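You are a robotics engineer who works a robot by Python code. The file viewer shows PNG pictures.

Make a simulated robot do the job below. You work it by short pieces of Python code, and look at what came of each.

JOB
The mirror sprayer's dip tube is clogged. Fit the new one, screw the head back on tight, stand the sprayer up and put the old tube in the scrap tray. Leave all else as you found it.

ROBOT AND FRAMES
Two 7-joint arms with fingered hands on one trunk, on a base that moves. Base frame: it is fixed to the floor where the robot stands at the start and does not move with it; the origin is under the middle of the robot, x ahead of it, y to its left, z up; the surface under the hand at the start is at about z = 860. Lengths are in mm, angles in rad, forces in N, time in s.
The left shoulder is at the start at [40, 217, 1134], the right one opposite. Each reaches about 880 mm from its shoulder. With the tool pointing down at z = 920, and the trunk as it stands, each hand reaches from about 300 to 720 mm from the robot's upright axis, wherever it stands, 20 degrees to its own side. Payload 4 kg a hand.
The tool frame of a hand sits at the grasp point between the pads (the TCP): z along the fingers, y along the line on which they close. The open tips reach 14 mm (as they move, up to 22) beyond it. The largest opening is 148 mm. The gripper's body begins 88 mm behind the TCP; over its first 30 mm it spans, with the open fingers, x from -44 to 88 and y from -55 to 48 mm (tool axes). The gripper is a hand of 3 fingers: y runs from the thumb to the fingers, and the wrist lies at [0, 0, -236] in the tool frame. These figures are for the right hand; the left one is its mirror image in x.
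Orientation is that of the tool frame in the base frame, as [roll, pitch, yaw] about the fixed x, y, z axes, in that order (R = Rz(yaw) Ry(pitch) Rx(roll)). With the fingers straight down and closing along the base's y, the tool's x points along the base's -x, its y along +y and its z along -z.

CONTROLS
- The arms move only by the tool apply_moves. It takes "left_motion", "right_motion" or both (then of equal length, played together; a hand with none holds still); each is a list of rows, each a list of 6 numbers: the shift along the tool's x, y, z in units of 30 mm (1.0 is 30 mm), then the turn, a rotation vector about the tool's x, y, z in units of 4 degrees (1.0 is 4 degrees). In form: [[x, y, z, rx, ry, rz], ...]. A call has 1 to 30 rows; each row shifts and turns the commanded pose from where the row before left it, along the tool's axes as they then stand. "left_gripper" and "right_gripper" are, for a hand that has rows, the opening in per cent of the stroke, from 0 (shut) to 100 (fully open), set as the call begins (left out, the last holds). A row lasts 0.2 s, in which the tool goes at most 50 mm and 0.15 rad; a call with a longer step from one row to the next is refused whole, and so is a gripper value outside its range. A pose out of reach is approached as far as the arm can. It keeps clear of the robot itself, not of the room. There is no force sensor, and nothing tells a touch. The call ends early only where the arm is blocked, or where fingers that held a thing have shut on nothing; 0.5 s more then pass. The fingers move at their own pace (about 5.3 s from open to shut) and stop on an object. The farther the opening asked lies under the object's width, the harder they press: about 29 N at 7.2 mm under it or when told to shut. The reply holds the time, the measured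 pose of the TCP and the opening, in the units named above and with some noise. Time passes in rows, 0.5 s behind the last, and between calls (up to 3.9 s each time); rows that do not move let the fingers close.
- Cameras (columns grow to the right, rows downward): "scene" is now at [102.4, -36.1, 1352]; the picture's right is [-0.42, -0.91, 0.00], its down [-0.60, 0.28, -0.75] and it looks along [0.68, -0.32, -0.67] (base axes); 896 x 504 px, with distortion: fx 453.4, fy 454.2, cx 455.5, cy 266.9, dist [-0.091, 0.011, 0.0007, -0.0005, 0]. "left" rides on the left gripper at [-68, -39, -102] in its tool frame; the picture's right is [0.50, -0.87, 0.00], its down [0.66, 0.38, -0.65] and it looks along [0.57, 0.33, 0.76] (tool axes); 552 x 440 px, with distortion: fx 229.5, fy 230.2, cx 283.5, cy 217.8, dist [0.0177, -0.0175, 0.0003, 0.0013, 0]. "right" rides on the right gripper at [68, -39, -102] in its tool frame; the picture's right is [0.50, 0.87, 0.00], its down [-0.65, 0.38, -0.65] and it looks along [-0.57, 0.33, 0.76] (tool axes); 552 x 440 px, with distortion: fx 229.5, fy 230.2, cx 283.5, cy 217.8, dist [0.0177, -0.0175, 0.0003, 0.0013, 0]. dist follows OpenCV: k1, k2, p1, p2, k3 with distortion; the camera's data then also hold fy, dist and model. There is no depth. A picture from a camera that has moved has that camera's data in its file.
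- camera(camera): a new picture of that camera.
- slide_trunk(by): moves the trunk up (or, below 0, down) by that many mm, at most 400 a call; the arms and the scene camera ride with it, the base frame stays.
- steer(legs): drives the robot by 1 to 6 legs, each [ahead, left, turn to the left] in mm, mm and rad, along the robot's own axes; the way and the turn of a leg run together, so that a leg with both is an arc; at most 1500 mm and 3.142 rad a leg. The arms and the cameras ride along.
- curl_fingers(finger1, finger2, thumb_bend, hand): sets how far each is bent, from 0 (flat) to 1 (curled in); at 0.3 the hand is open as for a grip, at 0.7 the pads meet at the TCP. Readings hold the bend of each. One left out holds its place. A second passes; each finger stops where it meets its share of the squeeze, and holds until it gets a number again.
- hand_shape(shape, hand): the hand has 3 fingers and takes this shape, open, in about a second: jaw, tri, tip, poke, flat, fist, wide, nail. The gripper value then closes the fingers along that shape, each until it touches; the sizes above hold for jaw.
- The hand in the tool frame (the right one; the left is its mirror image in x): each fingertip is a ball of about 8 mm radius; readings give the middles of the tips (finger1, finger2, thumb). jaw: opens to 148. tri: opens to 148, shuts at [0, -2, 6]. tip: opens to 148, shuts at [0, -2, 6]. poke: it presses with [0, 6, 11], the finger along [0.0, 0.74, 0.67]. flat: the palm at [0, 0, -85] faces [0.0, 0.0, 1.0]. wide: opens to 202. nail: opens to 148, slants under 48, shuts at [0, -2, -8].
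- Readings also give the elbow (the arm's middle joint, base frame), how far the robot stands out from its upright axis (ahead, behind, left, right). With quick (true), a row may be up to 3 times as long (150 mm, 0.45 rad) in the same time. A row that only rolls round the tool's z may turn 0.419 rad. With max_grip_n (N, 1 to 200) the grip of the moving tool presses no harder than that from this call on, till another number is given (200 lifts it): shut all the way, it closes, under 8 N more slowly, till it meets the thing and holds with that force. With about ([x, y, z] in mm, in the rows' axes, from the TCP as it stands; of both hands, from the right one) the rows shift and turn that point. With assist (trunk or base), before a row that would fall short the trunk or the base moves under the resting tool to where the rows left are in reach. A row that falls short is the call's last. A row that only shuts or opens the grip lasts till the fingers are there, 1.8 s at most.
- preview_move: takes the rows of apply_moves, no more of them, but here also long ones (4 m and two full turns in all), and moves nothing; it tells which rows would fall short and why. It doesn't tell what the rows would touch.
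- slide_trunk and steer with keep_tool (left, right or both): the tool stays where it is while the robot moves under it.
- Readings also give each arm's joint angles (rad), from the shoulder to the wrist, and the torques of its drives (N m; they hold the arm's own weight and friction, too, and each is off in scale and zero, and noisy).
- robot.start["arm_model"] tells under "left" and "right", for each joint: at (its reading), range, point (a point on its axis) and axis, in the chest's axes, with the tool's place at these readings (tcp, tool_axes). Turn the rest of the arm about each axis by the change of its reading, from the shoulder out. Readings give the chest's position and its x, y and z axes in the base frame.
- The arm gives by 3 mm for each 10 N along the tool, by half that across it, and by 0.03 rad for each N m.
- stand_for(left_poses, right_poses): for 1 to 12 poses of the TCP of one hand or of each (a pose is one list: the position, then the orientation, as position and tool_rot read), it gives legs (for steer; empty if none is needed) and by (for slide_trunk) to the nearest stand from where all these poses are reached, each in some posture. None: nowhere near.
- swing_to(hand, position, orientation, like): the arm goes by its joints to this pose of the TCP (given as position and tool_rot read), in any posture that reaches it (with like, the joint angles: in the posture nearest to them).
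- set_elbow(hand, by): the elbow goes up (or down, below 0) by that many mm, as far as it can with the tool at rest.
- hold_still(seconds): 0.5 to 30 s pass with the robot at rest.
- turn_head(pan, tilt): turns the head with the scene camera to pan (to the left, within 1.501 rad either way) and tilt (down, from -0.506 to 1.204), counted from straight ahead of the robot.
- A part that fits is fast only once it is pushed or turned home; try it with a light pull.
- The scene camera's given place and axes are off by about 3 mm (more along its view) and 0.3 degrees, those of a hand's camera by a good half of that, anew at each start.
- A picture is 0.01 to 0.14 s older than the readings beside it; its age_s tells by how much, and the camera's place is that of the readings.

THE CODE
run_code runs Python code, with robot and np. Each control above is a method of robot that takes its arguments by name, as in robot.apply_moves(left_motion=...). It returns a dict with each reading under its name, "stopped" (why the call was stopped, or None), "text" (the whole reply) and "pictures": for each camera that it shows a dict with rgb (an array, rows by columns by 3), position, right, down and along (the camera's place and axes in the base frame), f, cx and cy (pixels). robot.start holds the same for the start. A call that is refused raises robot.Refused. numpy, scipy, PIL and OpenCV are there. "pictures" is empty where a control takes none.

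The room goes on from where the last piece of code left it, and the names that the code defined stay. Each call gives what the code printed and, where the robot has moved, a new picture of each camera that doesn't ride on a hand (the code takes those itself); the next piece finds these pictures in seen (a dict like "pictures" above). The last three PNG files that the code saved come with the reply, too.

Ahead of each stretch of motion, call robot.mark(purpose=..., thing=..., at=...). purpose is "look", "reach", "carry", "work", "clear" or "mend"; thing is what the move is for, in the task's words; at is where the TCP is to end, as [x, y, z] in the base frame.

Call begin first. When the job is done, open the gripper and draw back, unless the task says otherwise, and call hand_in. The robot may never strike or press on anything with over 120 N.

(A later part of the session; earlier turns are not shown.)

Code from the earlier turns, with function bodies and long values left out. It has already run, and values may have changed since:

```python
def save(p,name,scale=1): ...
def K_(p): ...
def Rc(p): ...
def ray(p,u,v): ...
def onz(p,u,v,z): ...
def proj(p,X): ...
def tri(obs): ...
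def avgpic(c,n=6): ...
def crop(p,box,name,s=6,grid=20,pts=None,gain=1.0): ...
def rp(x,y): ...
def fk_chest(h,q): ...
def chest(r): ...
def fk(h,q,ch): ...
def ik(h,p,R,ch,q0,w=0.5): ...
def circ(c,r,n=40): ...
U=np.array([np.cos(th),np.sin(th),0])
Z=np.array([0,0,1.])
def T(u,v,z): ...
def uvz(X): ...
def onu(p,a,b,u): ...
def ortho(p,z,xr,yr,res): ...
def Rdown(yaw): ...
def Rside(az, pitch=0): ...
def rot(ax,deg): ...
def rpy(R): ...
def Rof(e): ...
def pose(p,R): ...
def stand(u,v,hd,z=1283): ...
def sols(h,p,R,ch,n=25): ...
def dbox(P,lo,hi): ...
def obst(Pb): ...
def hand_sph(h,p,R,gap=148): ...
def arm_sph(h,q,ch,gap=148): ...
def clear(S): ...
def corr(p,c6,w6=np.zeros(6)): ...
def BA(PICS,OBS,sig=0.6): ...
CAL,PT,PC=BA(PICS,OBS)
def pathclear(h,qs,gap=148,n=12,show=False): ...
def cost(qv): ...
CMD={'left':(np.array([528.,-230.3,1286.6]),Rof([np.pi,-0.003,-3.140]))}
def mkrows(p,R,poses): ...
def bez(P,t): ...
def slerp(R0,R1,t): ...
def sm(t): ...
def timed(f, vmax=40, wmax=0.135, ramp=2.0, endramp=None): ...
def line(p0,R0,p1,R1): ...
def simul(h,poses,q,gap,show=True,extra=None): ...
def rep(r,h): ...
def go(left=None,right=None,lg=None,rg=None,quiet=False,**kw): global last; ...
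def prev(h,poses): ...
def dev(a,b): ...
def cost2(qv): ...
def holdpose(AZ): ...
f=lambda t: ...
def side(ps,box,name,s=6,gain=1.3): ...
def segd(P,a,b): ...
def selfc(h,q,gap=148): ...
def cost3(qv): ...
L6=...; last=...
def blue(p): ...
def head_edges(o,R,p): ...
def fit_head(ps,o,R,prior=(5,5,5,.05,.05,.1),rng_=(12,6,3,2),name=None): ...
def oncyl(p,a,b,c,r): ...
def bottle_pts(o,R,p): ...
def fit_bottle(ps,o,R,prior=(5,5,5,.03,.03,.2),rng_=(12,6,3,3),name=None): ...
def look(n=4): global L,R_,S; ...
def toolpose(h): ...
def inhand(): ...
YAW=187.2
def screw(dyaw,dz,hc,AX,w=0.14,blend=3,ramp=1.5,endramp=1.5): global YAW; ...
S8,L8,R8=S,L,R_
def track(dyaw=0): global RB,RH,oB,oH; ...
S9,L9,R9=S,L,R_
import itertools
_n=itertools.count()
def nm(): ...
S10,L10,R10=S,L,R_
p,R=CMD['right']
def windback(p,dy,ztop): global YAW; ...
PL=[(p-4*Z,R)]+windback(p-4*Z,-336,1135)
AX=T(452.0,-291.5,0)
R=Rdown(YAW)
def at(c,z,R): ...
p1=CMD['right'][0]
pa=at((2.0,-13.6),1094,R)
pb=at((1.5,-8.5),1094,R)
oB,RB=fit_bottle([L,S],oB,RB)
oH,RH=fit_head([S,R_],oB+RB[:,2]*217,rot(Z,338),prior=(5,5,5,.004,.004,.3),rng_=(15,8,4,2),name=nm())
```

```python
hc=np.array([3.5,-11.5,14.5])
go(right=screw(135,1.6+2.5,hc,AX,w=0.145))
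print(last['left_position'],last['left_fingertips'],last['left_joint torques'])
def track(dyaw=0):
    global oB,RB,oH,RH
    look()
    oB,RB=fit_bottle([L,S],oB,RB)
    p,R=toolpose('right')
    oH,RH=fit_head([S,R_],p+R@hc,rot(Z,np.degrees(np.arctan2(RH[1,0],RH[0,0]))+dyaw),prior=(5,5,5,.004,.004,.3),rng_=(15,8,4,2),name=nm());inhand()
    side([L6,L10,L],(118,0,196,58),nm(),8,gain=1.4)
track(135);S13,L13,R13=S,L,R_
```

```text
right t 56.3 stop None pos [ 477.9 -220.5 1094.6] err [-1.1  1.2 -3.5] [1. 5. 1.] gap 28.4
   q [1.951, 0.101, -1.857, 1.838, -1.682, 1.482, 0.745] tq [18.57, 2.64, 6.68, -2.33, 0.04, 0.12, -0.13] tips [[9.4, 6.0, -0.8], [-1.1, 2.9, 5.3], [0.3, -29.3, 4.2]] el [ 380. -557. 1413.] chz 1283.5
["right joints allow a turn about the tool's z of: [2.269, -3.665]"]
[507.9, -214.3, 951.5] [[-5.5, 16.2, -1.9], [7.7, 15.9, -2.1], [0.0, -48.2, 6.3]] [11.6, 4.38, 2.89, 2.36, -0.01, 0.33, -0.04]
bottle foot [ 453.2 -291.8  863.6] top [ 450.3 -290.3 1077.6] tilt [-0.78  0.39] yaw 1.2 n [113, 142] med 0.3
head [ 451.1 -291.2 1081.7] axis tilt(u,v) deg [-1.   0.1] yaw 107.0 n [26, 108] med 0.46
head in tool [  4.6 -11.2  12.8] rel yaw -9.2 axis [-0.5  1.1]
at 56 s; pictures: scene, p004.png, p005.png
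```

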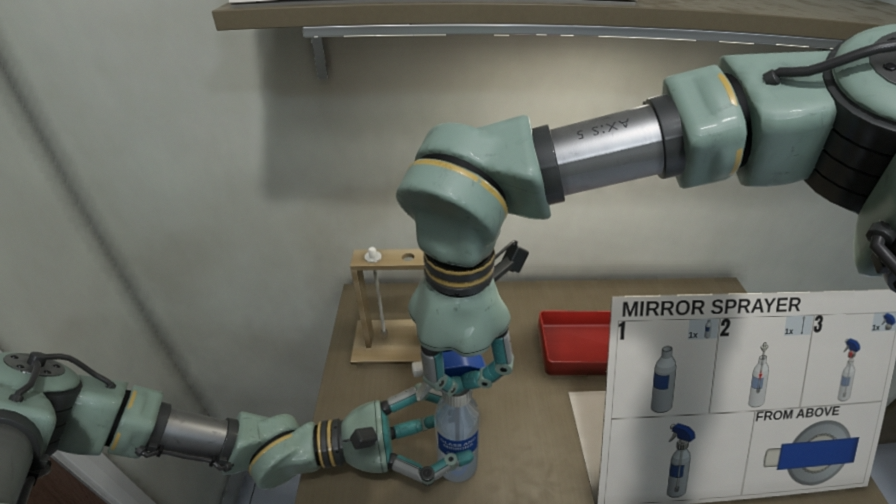

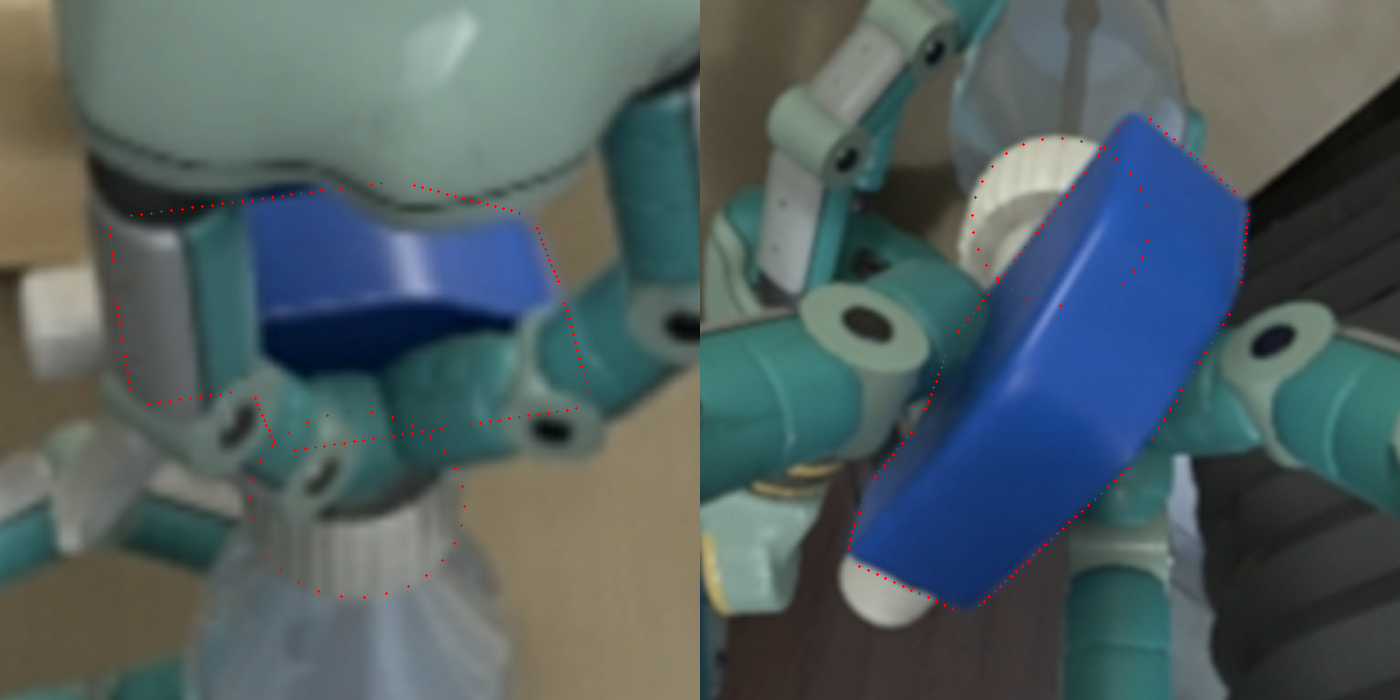

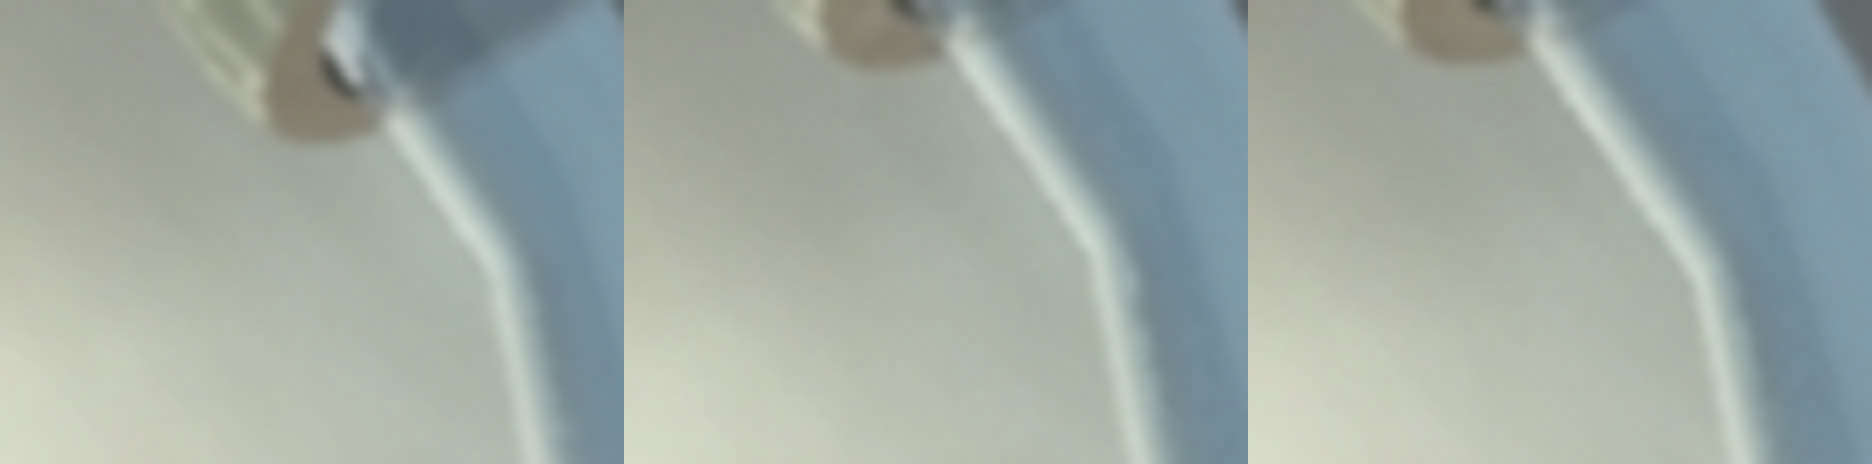

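```python
hc=np.array([3.8,-11.7,14.0])
go(right=screw(200,1.8,hc,AX,w=0.145))
print(last['left_position'],last['left_fingertips'],last['left_joint torques'])
track(200);S14,L14,R14=S,L,R_
```

```text
right t 62.2 stop None pos [ 501.6 -212.6 1099.8] err [-0.1  1.4 -0.1] [3. 3. 7.] gap 28.4
   q [1.983, 0.068, -1.911, 1.731, -1.604, 1.442, -2.843] tq [20.9, 2.29, 7.54, -2.17, 0.26, 0.44, -0.07] tips [[8.7, 6.0, -0.6], [-1.6, 2.8, 5.4], [0.3, -29.3, 4.2]] el [ 379. -541. 1422.] chz 1283.5
["right joints allow a turn about the tool's z of: [6.283, 0.0]"]
[508.7, -215.0, 952.2] [[-6.8, 16.3, -2.6], [8.2, 16.2, -1.4], [0.0, -48.2, 6.3]] [10.76, 4.48, 1.61, 1.71, -0.04, 0.93, -0.16]
bottle foot [ 452.9 -292.1  866. ] top [ 450.9 -291.4 1080. ] tilt [-0.53  0.2 ] yaw 1.0 n [115, 146] med 0.47
head [ 448.8 -291.4 1088.7] axis tilt(u,v) deg [-0.3 -1.5] yaw -52.5 n [79, 79] med 0.6
head in tool [  4.9 -15.1  11.2] rel yaw -9.1 axis [-0.7 -1.1]
at 62 s; pictures: scene, p006.png, p007.png
```

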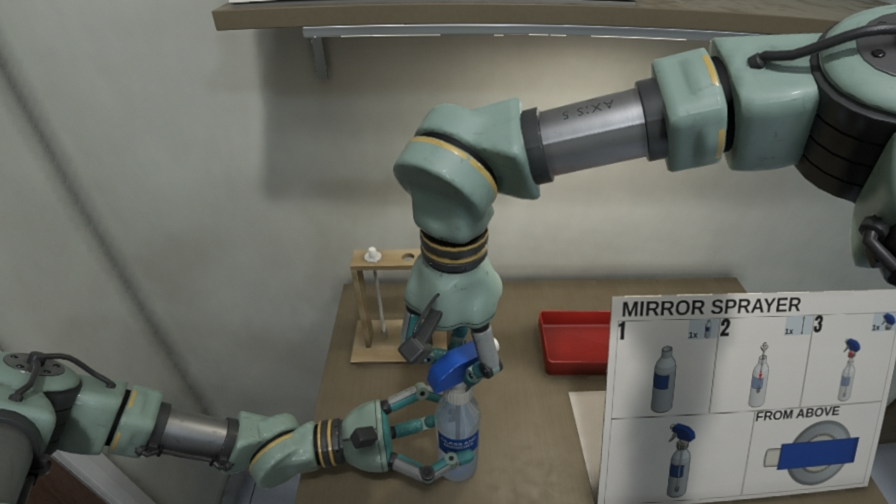

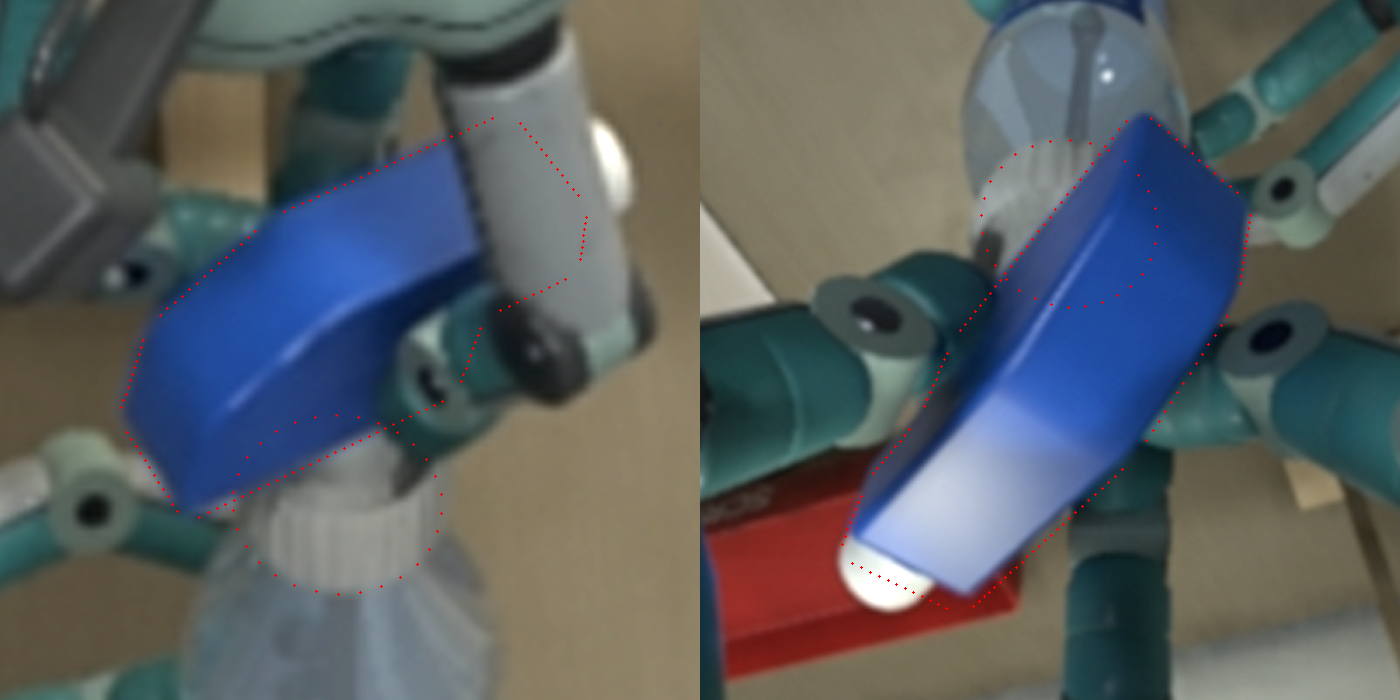

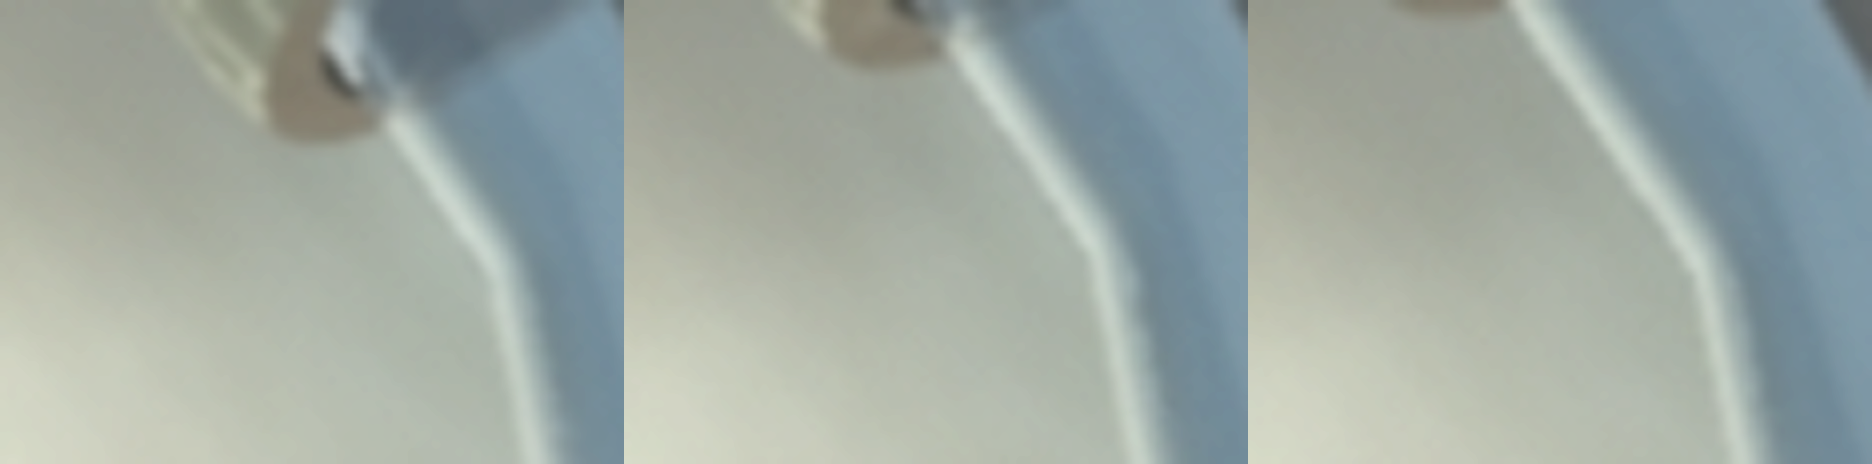

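```python
p,R=CMD['right'];print(YAW)
PL=[(p-4*Z,R)]+windback(p-4*Z,-188,1138)
R=Rdown(YAW);p1=PL[-1][0];pa=at((0,-7.5),1096.5,R)
PL+=timed(lambda t:(bez([p1,pa+42*Z,pa+42*Z,pa],t),R),16,0.1,1,2)
print(len(PL));prev('right',PL)
go(right=PL,rg=44)
hc=np.array([0,-7.5,15.]);track(0)
```

```text
406.2
21
every row is in reach
right fingertips at the last pose, as now bent (base frame): [[485.0, -234.0, 1097.0], [481.0, -224.0, 1091.0], [507.0, -206.0, 1091.0]]
right t 66.9 stop None pos [ 482.6 -223.3 1096.5] err [-2.4  1.1  0. ] [-1.  6.  2.] gap 64.6
   q [2.035, 0.077, -1.967, 1.82, -1.55, 1.349, 0.511] tq [16.73, 1.62, 5.21, -1.38, -0.09, 0.07, 0.0] tips [[35.1, 19.8, 5.4], [-34.8, 20.1, 5.8], [0.6, -39.5, 6.0]] el [ 372. -547. 1439.] chz 1283.8
["right joints allow a turn about the tool's z of: [2.443, -3.491]"]
bottle foot [ 452.6 -290.7  862.3] top [ 450.5 -292.1 1076.3] tilt [-0.58 -0.38] yaw 0.8 n [113, 141] med 0.44
head [ 450.2 -293.4 1083.6] axis tilt(u,v) deg [-0.9  1.8] yaw -54.4 n [73, 86] med 0.47
head in tool [ 3.2 -6.3 12.9] rel yaw 177.2 axis [-2.2  0.2]
at 67 s; pictures: scene, p008.png, p009.png
```

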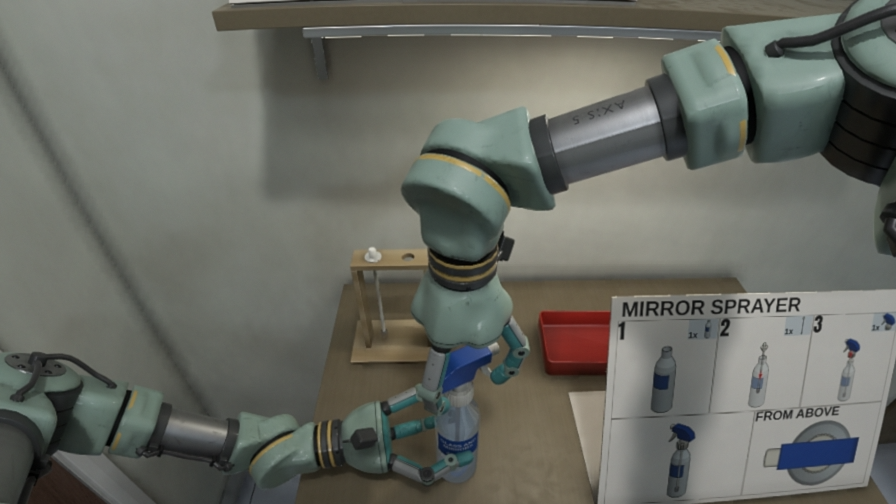

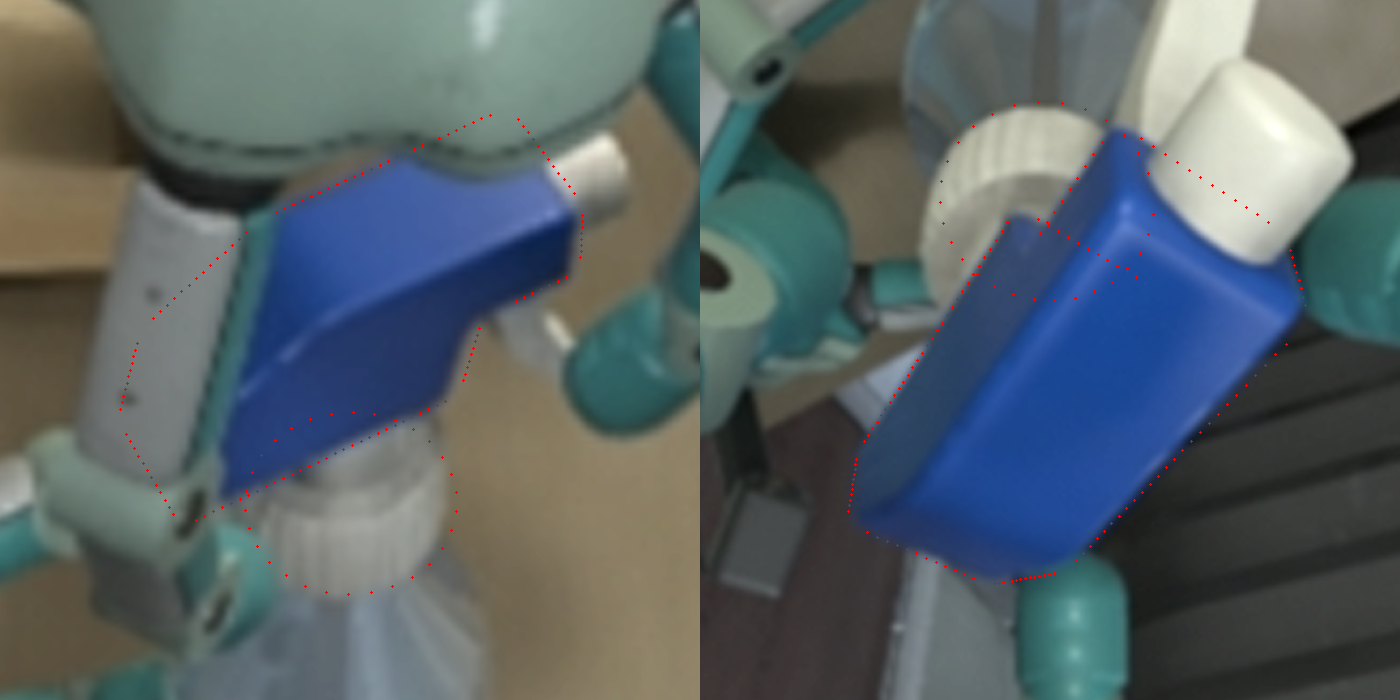

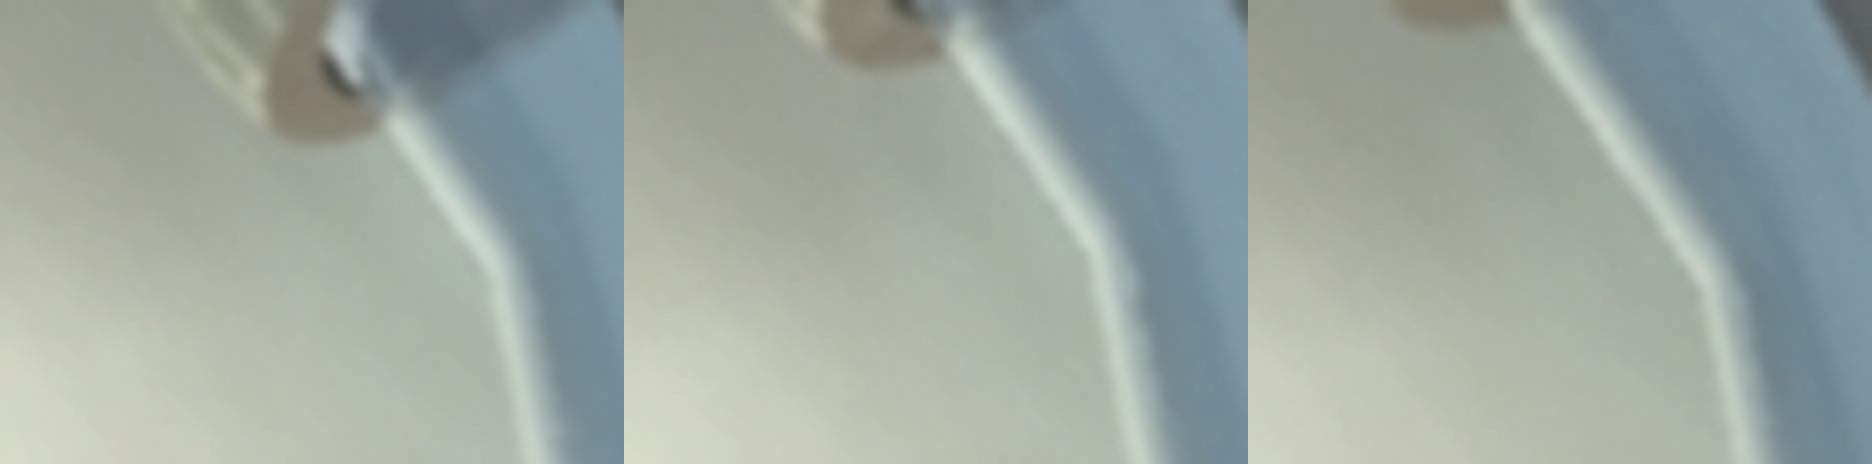

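```python
p,R=CMD['right']
go(right=[(p+R@np.array([1.5,2.0,0]),R)]*3,rg=0)
hc=np.array([1,-9.5,14.]);track(2)
print(last['left_position'],last['left_fingertips'],last['left_joint torques'])
```

```text
right t 68.0 stop None pos [ 483.4 -224.5 1096.3] err [-1.   2.3 -0.2] [0. 5. 4.] gap 34.4
   q [2.037, 0.082, -1.967, 1.827, -1.552, 1.349, 0.511] tq [16.94, 1.93, 4.88, -1.93, 0.16, 0.29, -0.09] tips [[21.1, 11.9, 5.8], [-25.1, 14.3, 6.5], [0.2, -26.1, 6.1]] el [ 370. -548. 1441.] chz 1283.8
["right joints allow a turn about the tool's z of: [2.443, -3.491]"]
bottle foot [ 452.3 -290.8  862.4] top [ 449.8 -292.1 1076.4] tilt [-0.68 -0.34] yaw 0.9 n [112, 137] med 0.47
head [ 450.  -291.3 1082.4] axis tilt(u,v) deg [-1.2  0.2] yaw -54.5 n [64, 71] med 0.23
head in tool [-0.2 -7.2 13.8] rel yaw 177.0 axis [-1.   1.1]
[507.0, -215.0, 950.2] [[-6.7, 16.4, -1.4], [7.9, 16.0, -2.1], [0.0, -48.2, 6.3]] [12.41, 4.28, 4.6, 3.66, 0.22, -0.12, -0.05]
at 68 s; pictures: scene, p010.png, p011.png
```

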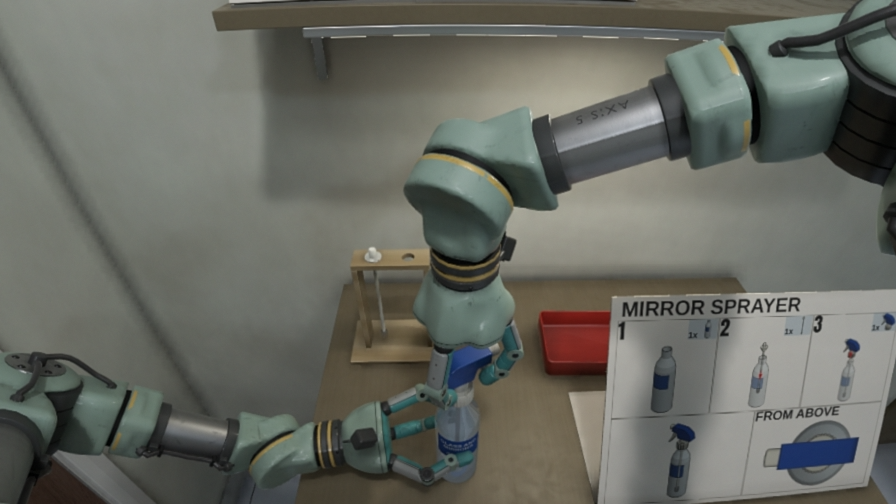

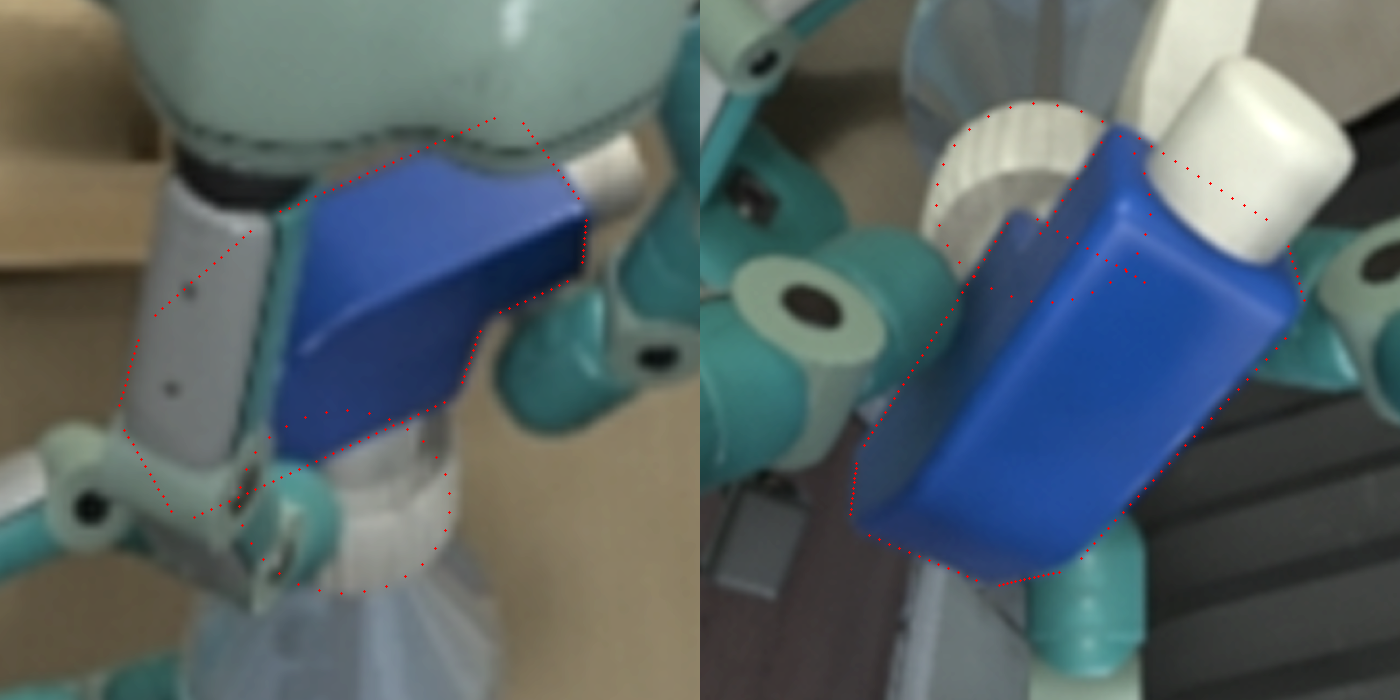

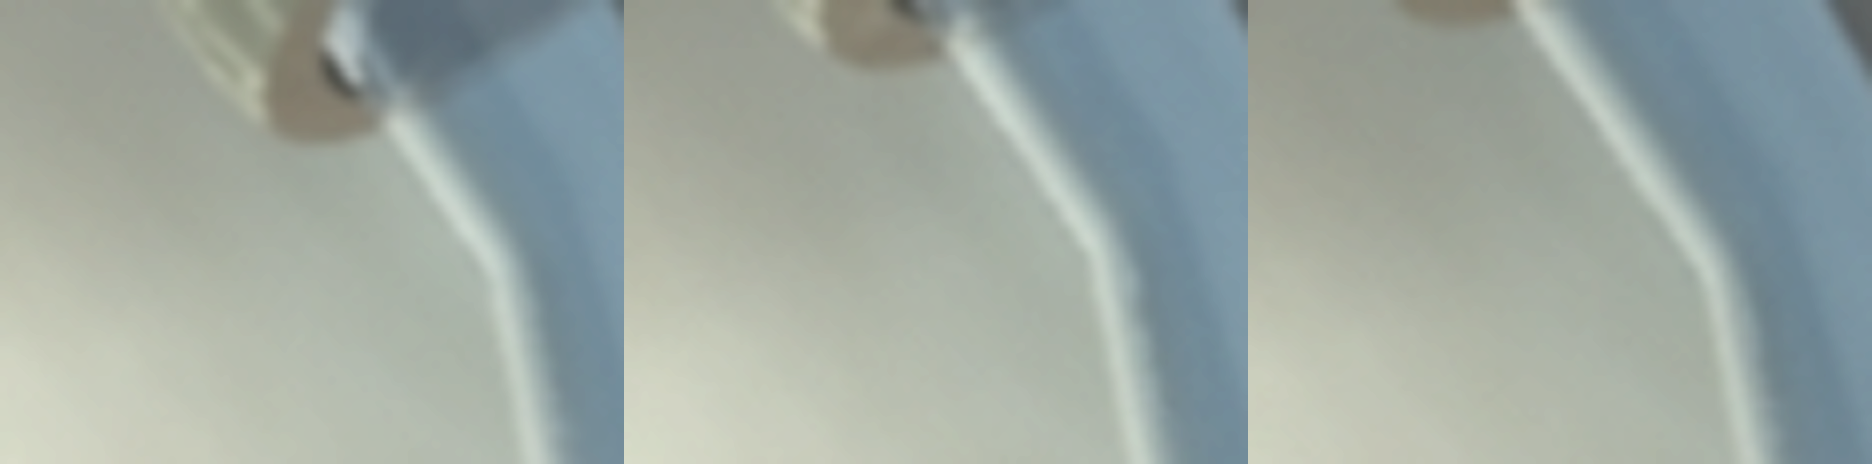

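```python
track(0)
```

```text
bottle foot [ 452.5 -290.8  862.3] top [ 449.8 -292.2 1076.3] tilt [-0.7  -0.38] yaw 1.1 n [114, 138] med 0.42
head [ 450.  -291.3 1082.4] axis tilt(u,v) deg [-1.2  0.2] yaw -54.5 n [64, 70] med 0.26
head in tool [-0.2 -7.2 13.8] rel yaw 177.0 axis [-1.   1.1]
at 68 s; pictures: p012.png, p013.png
```

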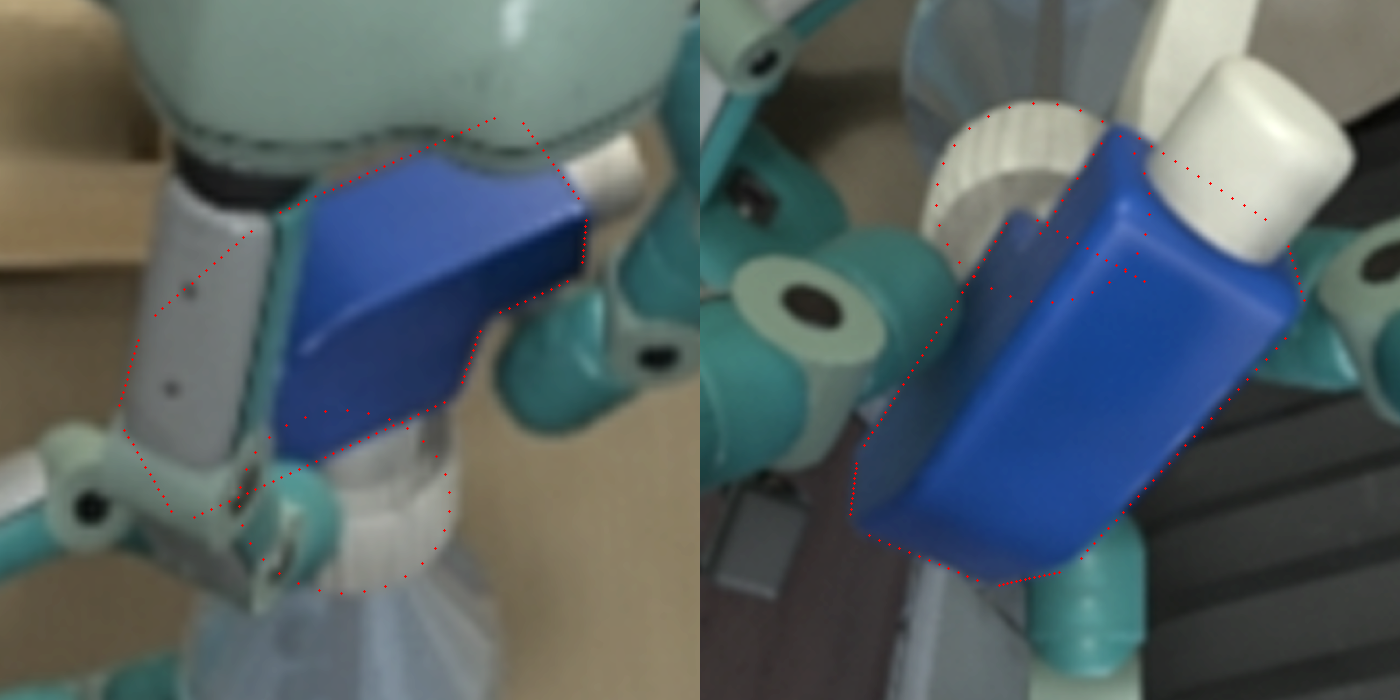

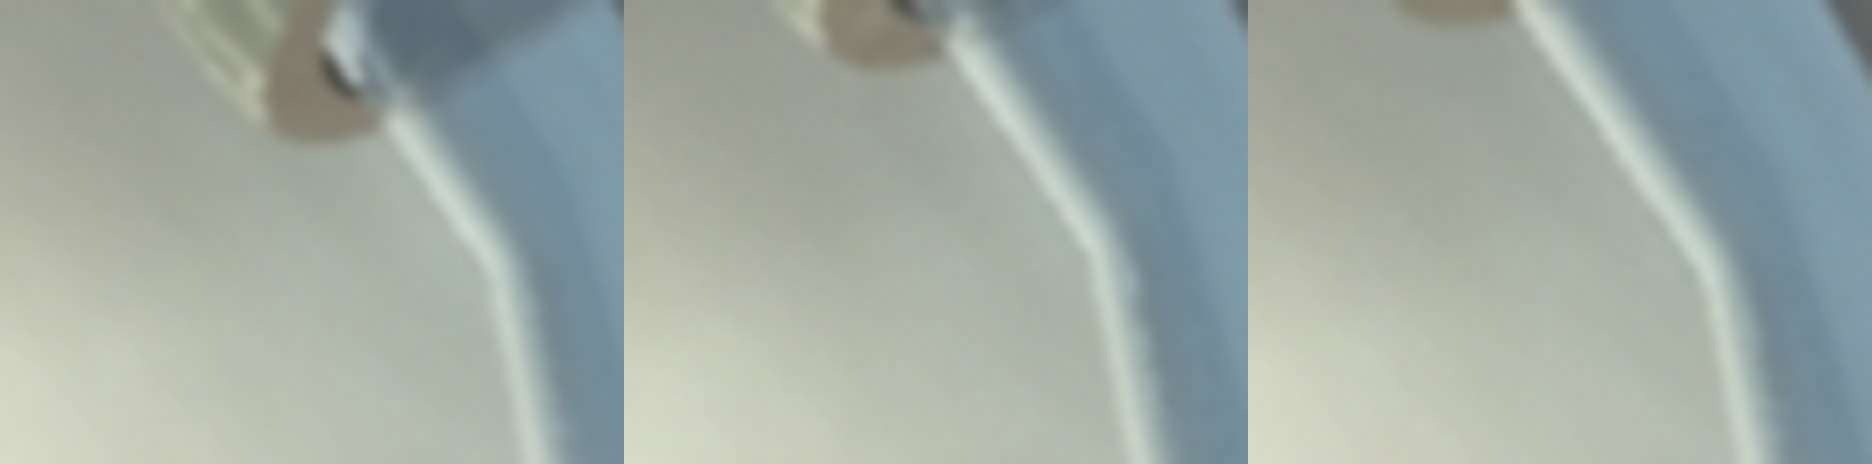

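```python
go(right=[CMD['right']]*2,rg=0)
track(2);S15,L15,R15=S,L,R_
```

```text
right t 69.1 stop None pos [ 483.1 -224.7 1096.2] err [-1.3  2.1 -0.3] [-2.  6.  4.] gap 24.9
   q [2.037, 0.082, -1.967, 1.827, -1.55, 1.349, 0.511] tq [17.64, 2.43, 5.14, -2.6, -0.06, -0.02, -0.1] tips [[11.7, 7.5, 7.4], [-11.8, 7.7, 6.2], [-0.2, -30.0, 6.0]] el [ 370. -548. 1441.] chz 1283.8
["right joints allow a turn about the tool's z of: [2.443, -3.491]"]
bottle foot [ 453.4 -291.4  862.5] top [ 451.7 -289.7 1076.5] tilt [-0.45  0.47] yaw 0.4 n [116, 149] med 0.46
head [ 451.9 -289.2 1082.4] axis tilt(u,v) deg [-0.1  1.1] yaw -55.0 n [56, 73] med 0.31
head in tool [ -1.1 -10.3  13.7] rel yaw 176.5 axis [-1.1 -0.1]
at 69 s; pictures: scene, p014.png, p015.png
```

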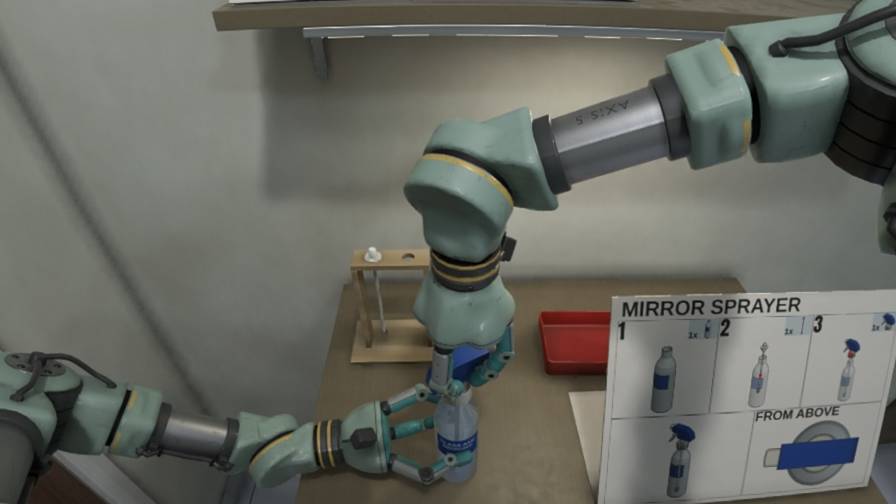

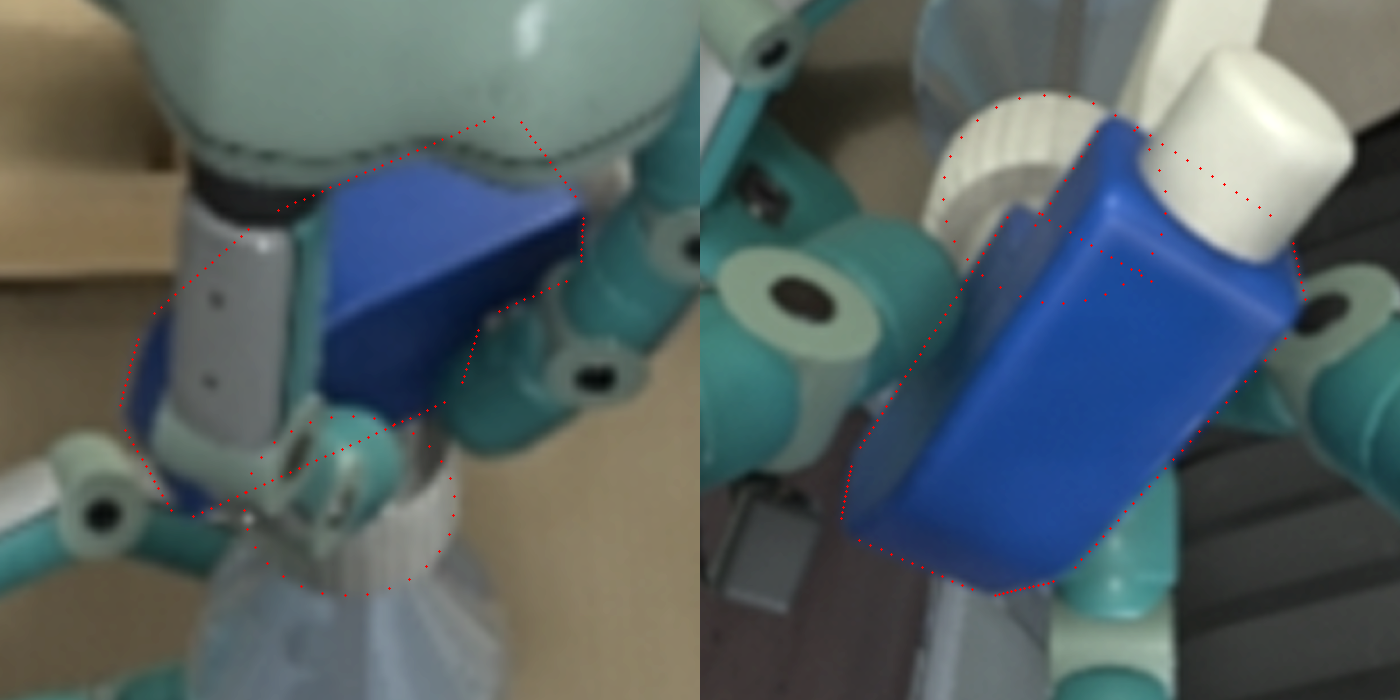

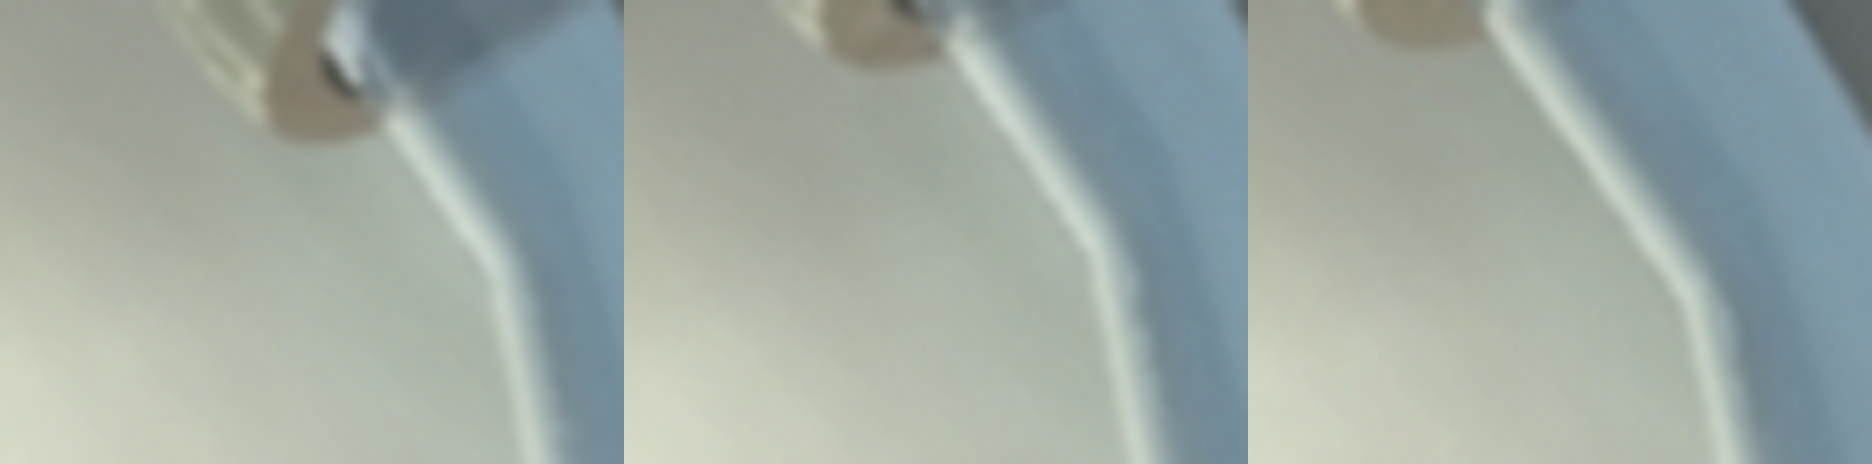

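```python
hc=np.array([-0.5,-10.3,14.]);AX=T(452.3,-291.5,0)
go(right=[CMD['right']]*5+screw(80,0.7+1.0,hc,AX,w=0.145))
print(last['left_position'],last['left_fingertips'],last['left_joint torques'])
track(80);S16,L16,R16=S,L,R_
```

```text
right t 73.5 stop None pos [ 496.5 -226.8 1097.5] err [ 0.   1.8 -0.7] [-6. -2.  5.] gap 22.0
   q [2.026, 0.087, -1.963, 1.791, -1.566, 1.379, -0.927] tq [20.1, 3.13, 6.86, -1.96, 0.38, 0.21, -0.13] tips [[5.4, 4.4, 5.7], [-5.3, 4.8, 3.4], [-0.2, -27.6, 4.8]] el [ 372. -547. 1436.] chz 1283.8
["right joints allow a turn about the tool's z of: [4.014, -1.92]"]
[507.4, -215.3, 950.2] [[-6.9, 15.8, -2.1], [7.9, 16.0, -2.1], [0.0, -48.2, 6.3]] [11.72, 4.65, 2.8, 2.37, 0.23, 0.51, -0.02]
bottle foot [ 454.2 -292.7  864.8] top [ 448.7 -289.2 1078.7] tilt [-1.48  0.94] yaw 0.7 n [116, 154] med 0.46
head [ 448.5 -289.6 1082.7] axis tilt(u,v) deg [-0.  0.] yaw 24.1 n [106, 74] med 0.56
head in tool [ -4.2 -12.   14.8] rel yaw 175.7 axis [-0.1  0.3]
at 74 s; pictures: scene, p016.png, p017.png
```

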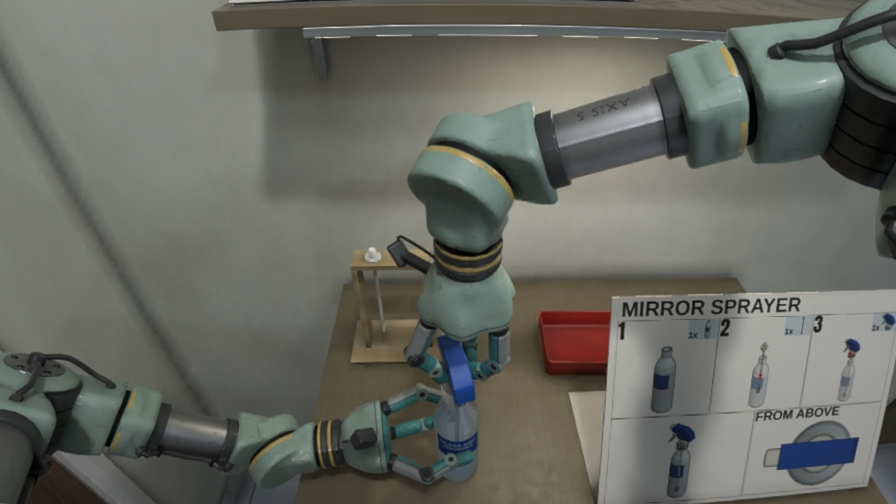

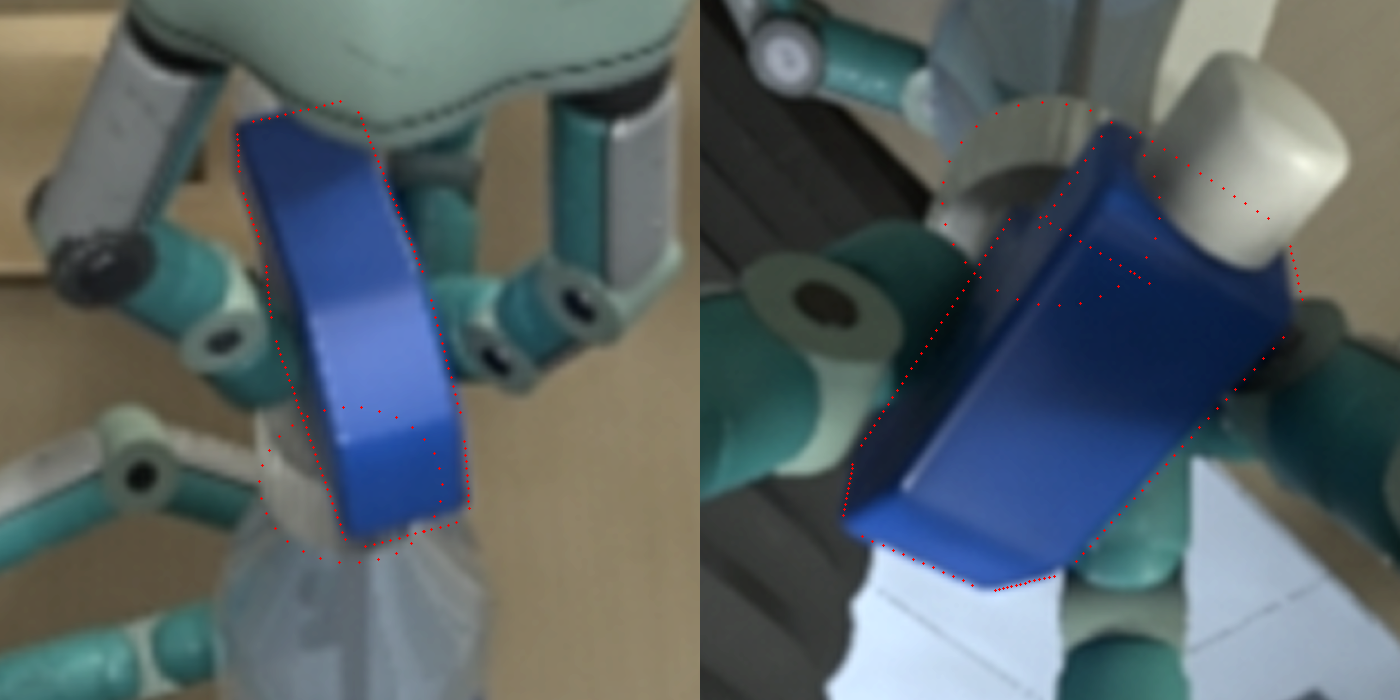

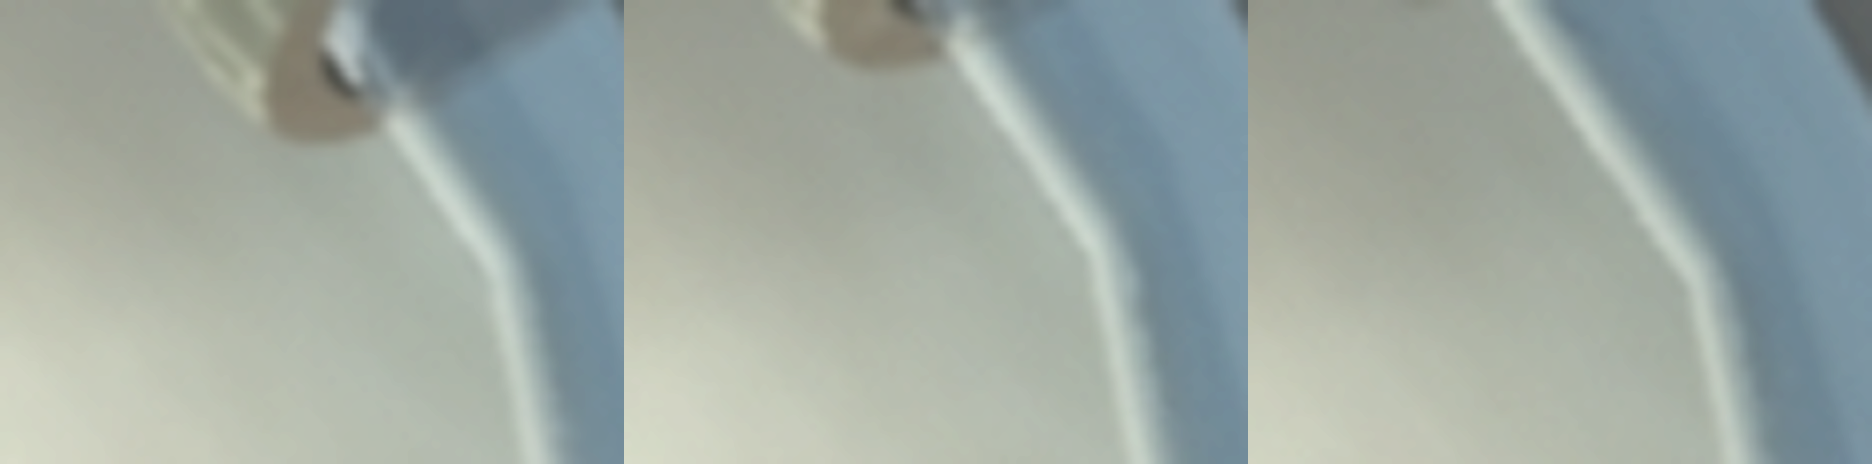

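```python
hc=np.array([-3.0,-12,14.5]);AX=T(452.5,-292.8,0)
go(right=screw(105,0.9,hc,AX,w=0.145))
print(last['left_position'],last['left_fingertips'],last['left_joint torques'])
track(105);S17,L17,R17=S,L,R_
```

```text
right t 77.0 stop None pos [ 497.1 -209.7 1102.3] err [-1.2  0.9  3.2] [-3. -2.  7.] gap 22.8
   q [2.014, 0.047, -1.934, 1.735, -1.567, 1.415, -2.779] tq [17.55, 2.38, 5.09, -1.42, 0.33, 0.32, -0.13] tips [[5.1, 3.2, 6.7], [-5.1, 4.3, 4.4], [-0.2, -27.6, 4.8]] el [ 374. -531. 1431.] chz 1283.8
["right joints allow a turn about the tool's z of: [5.76, -0.175]"]
[507.3, -213.6, 949.6] [[-6.9, 15.8, -2.1], [7.9, 16.0, -2.1], [0.0, -48.2, 6.3]] [13.35, 5.13, 4.4, 3.17, 0.3, -0.19, -0.03]
bottle foot [ 453.4 -291.4  861.5] top [ 450.7 -290.6 1075.5] tilt [-0.71  0.22] yaw 1.1 n [113, 140] med 0.46
head [ 451.  -289.3 1090.8] axis tilt(u,v) deg [-1.  -8.8] yaw 136.5 n [58, 63] med 0.78
head in tool [ -0.6 -11.   11.5] rel yaw -177.1 axis [-6.8 -5.9]
at 77 s; pictures: scene, p018.png, p019.png
```

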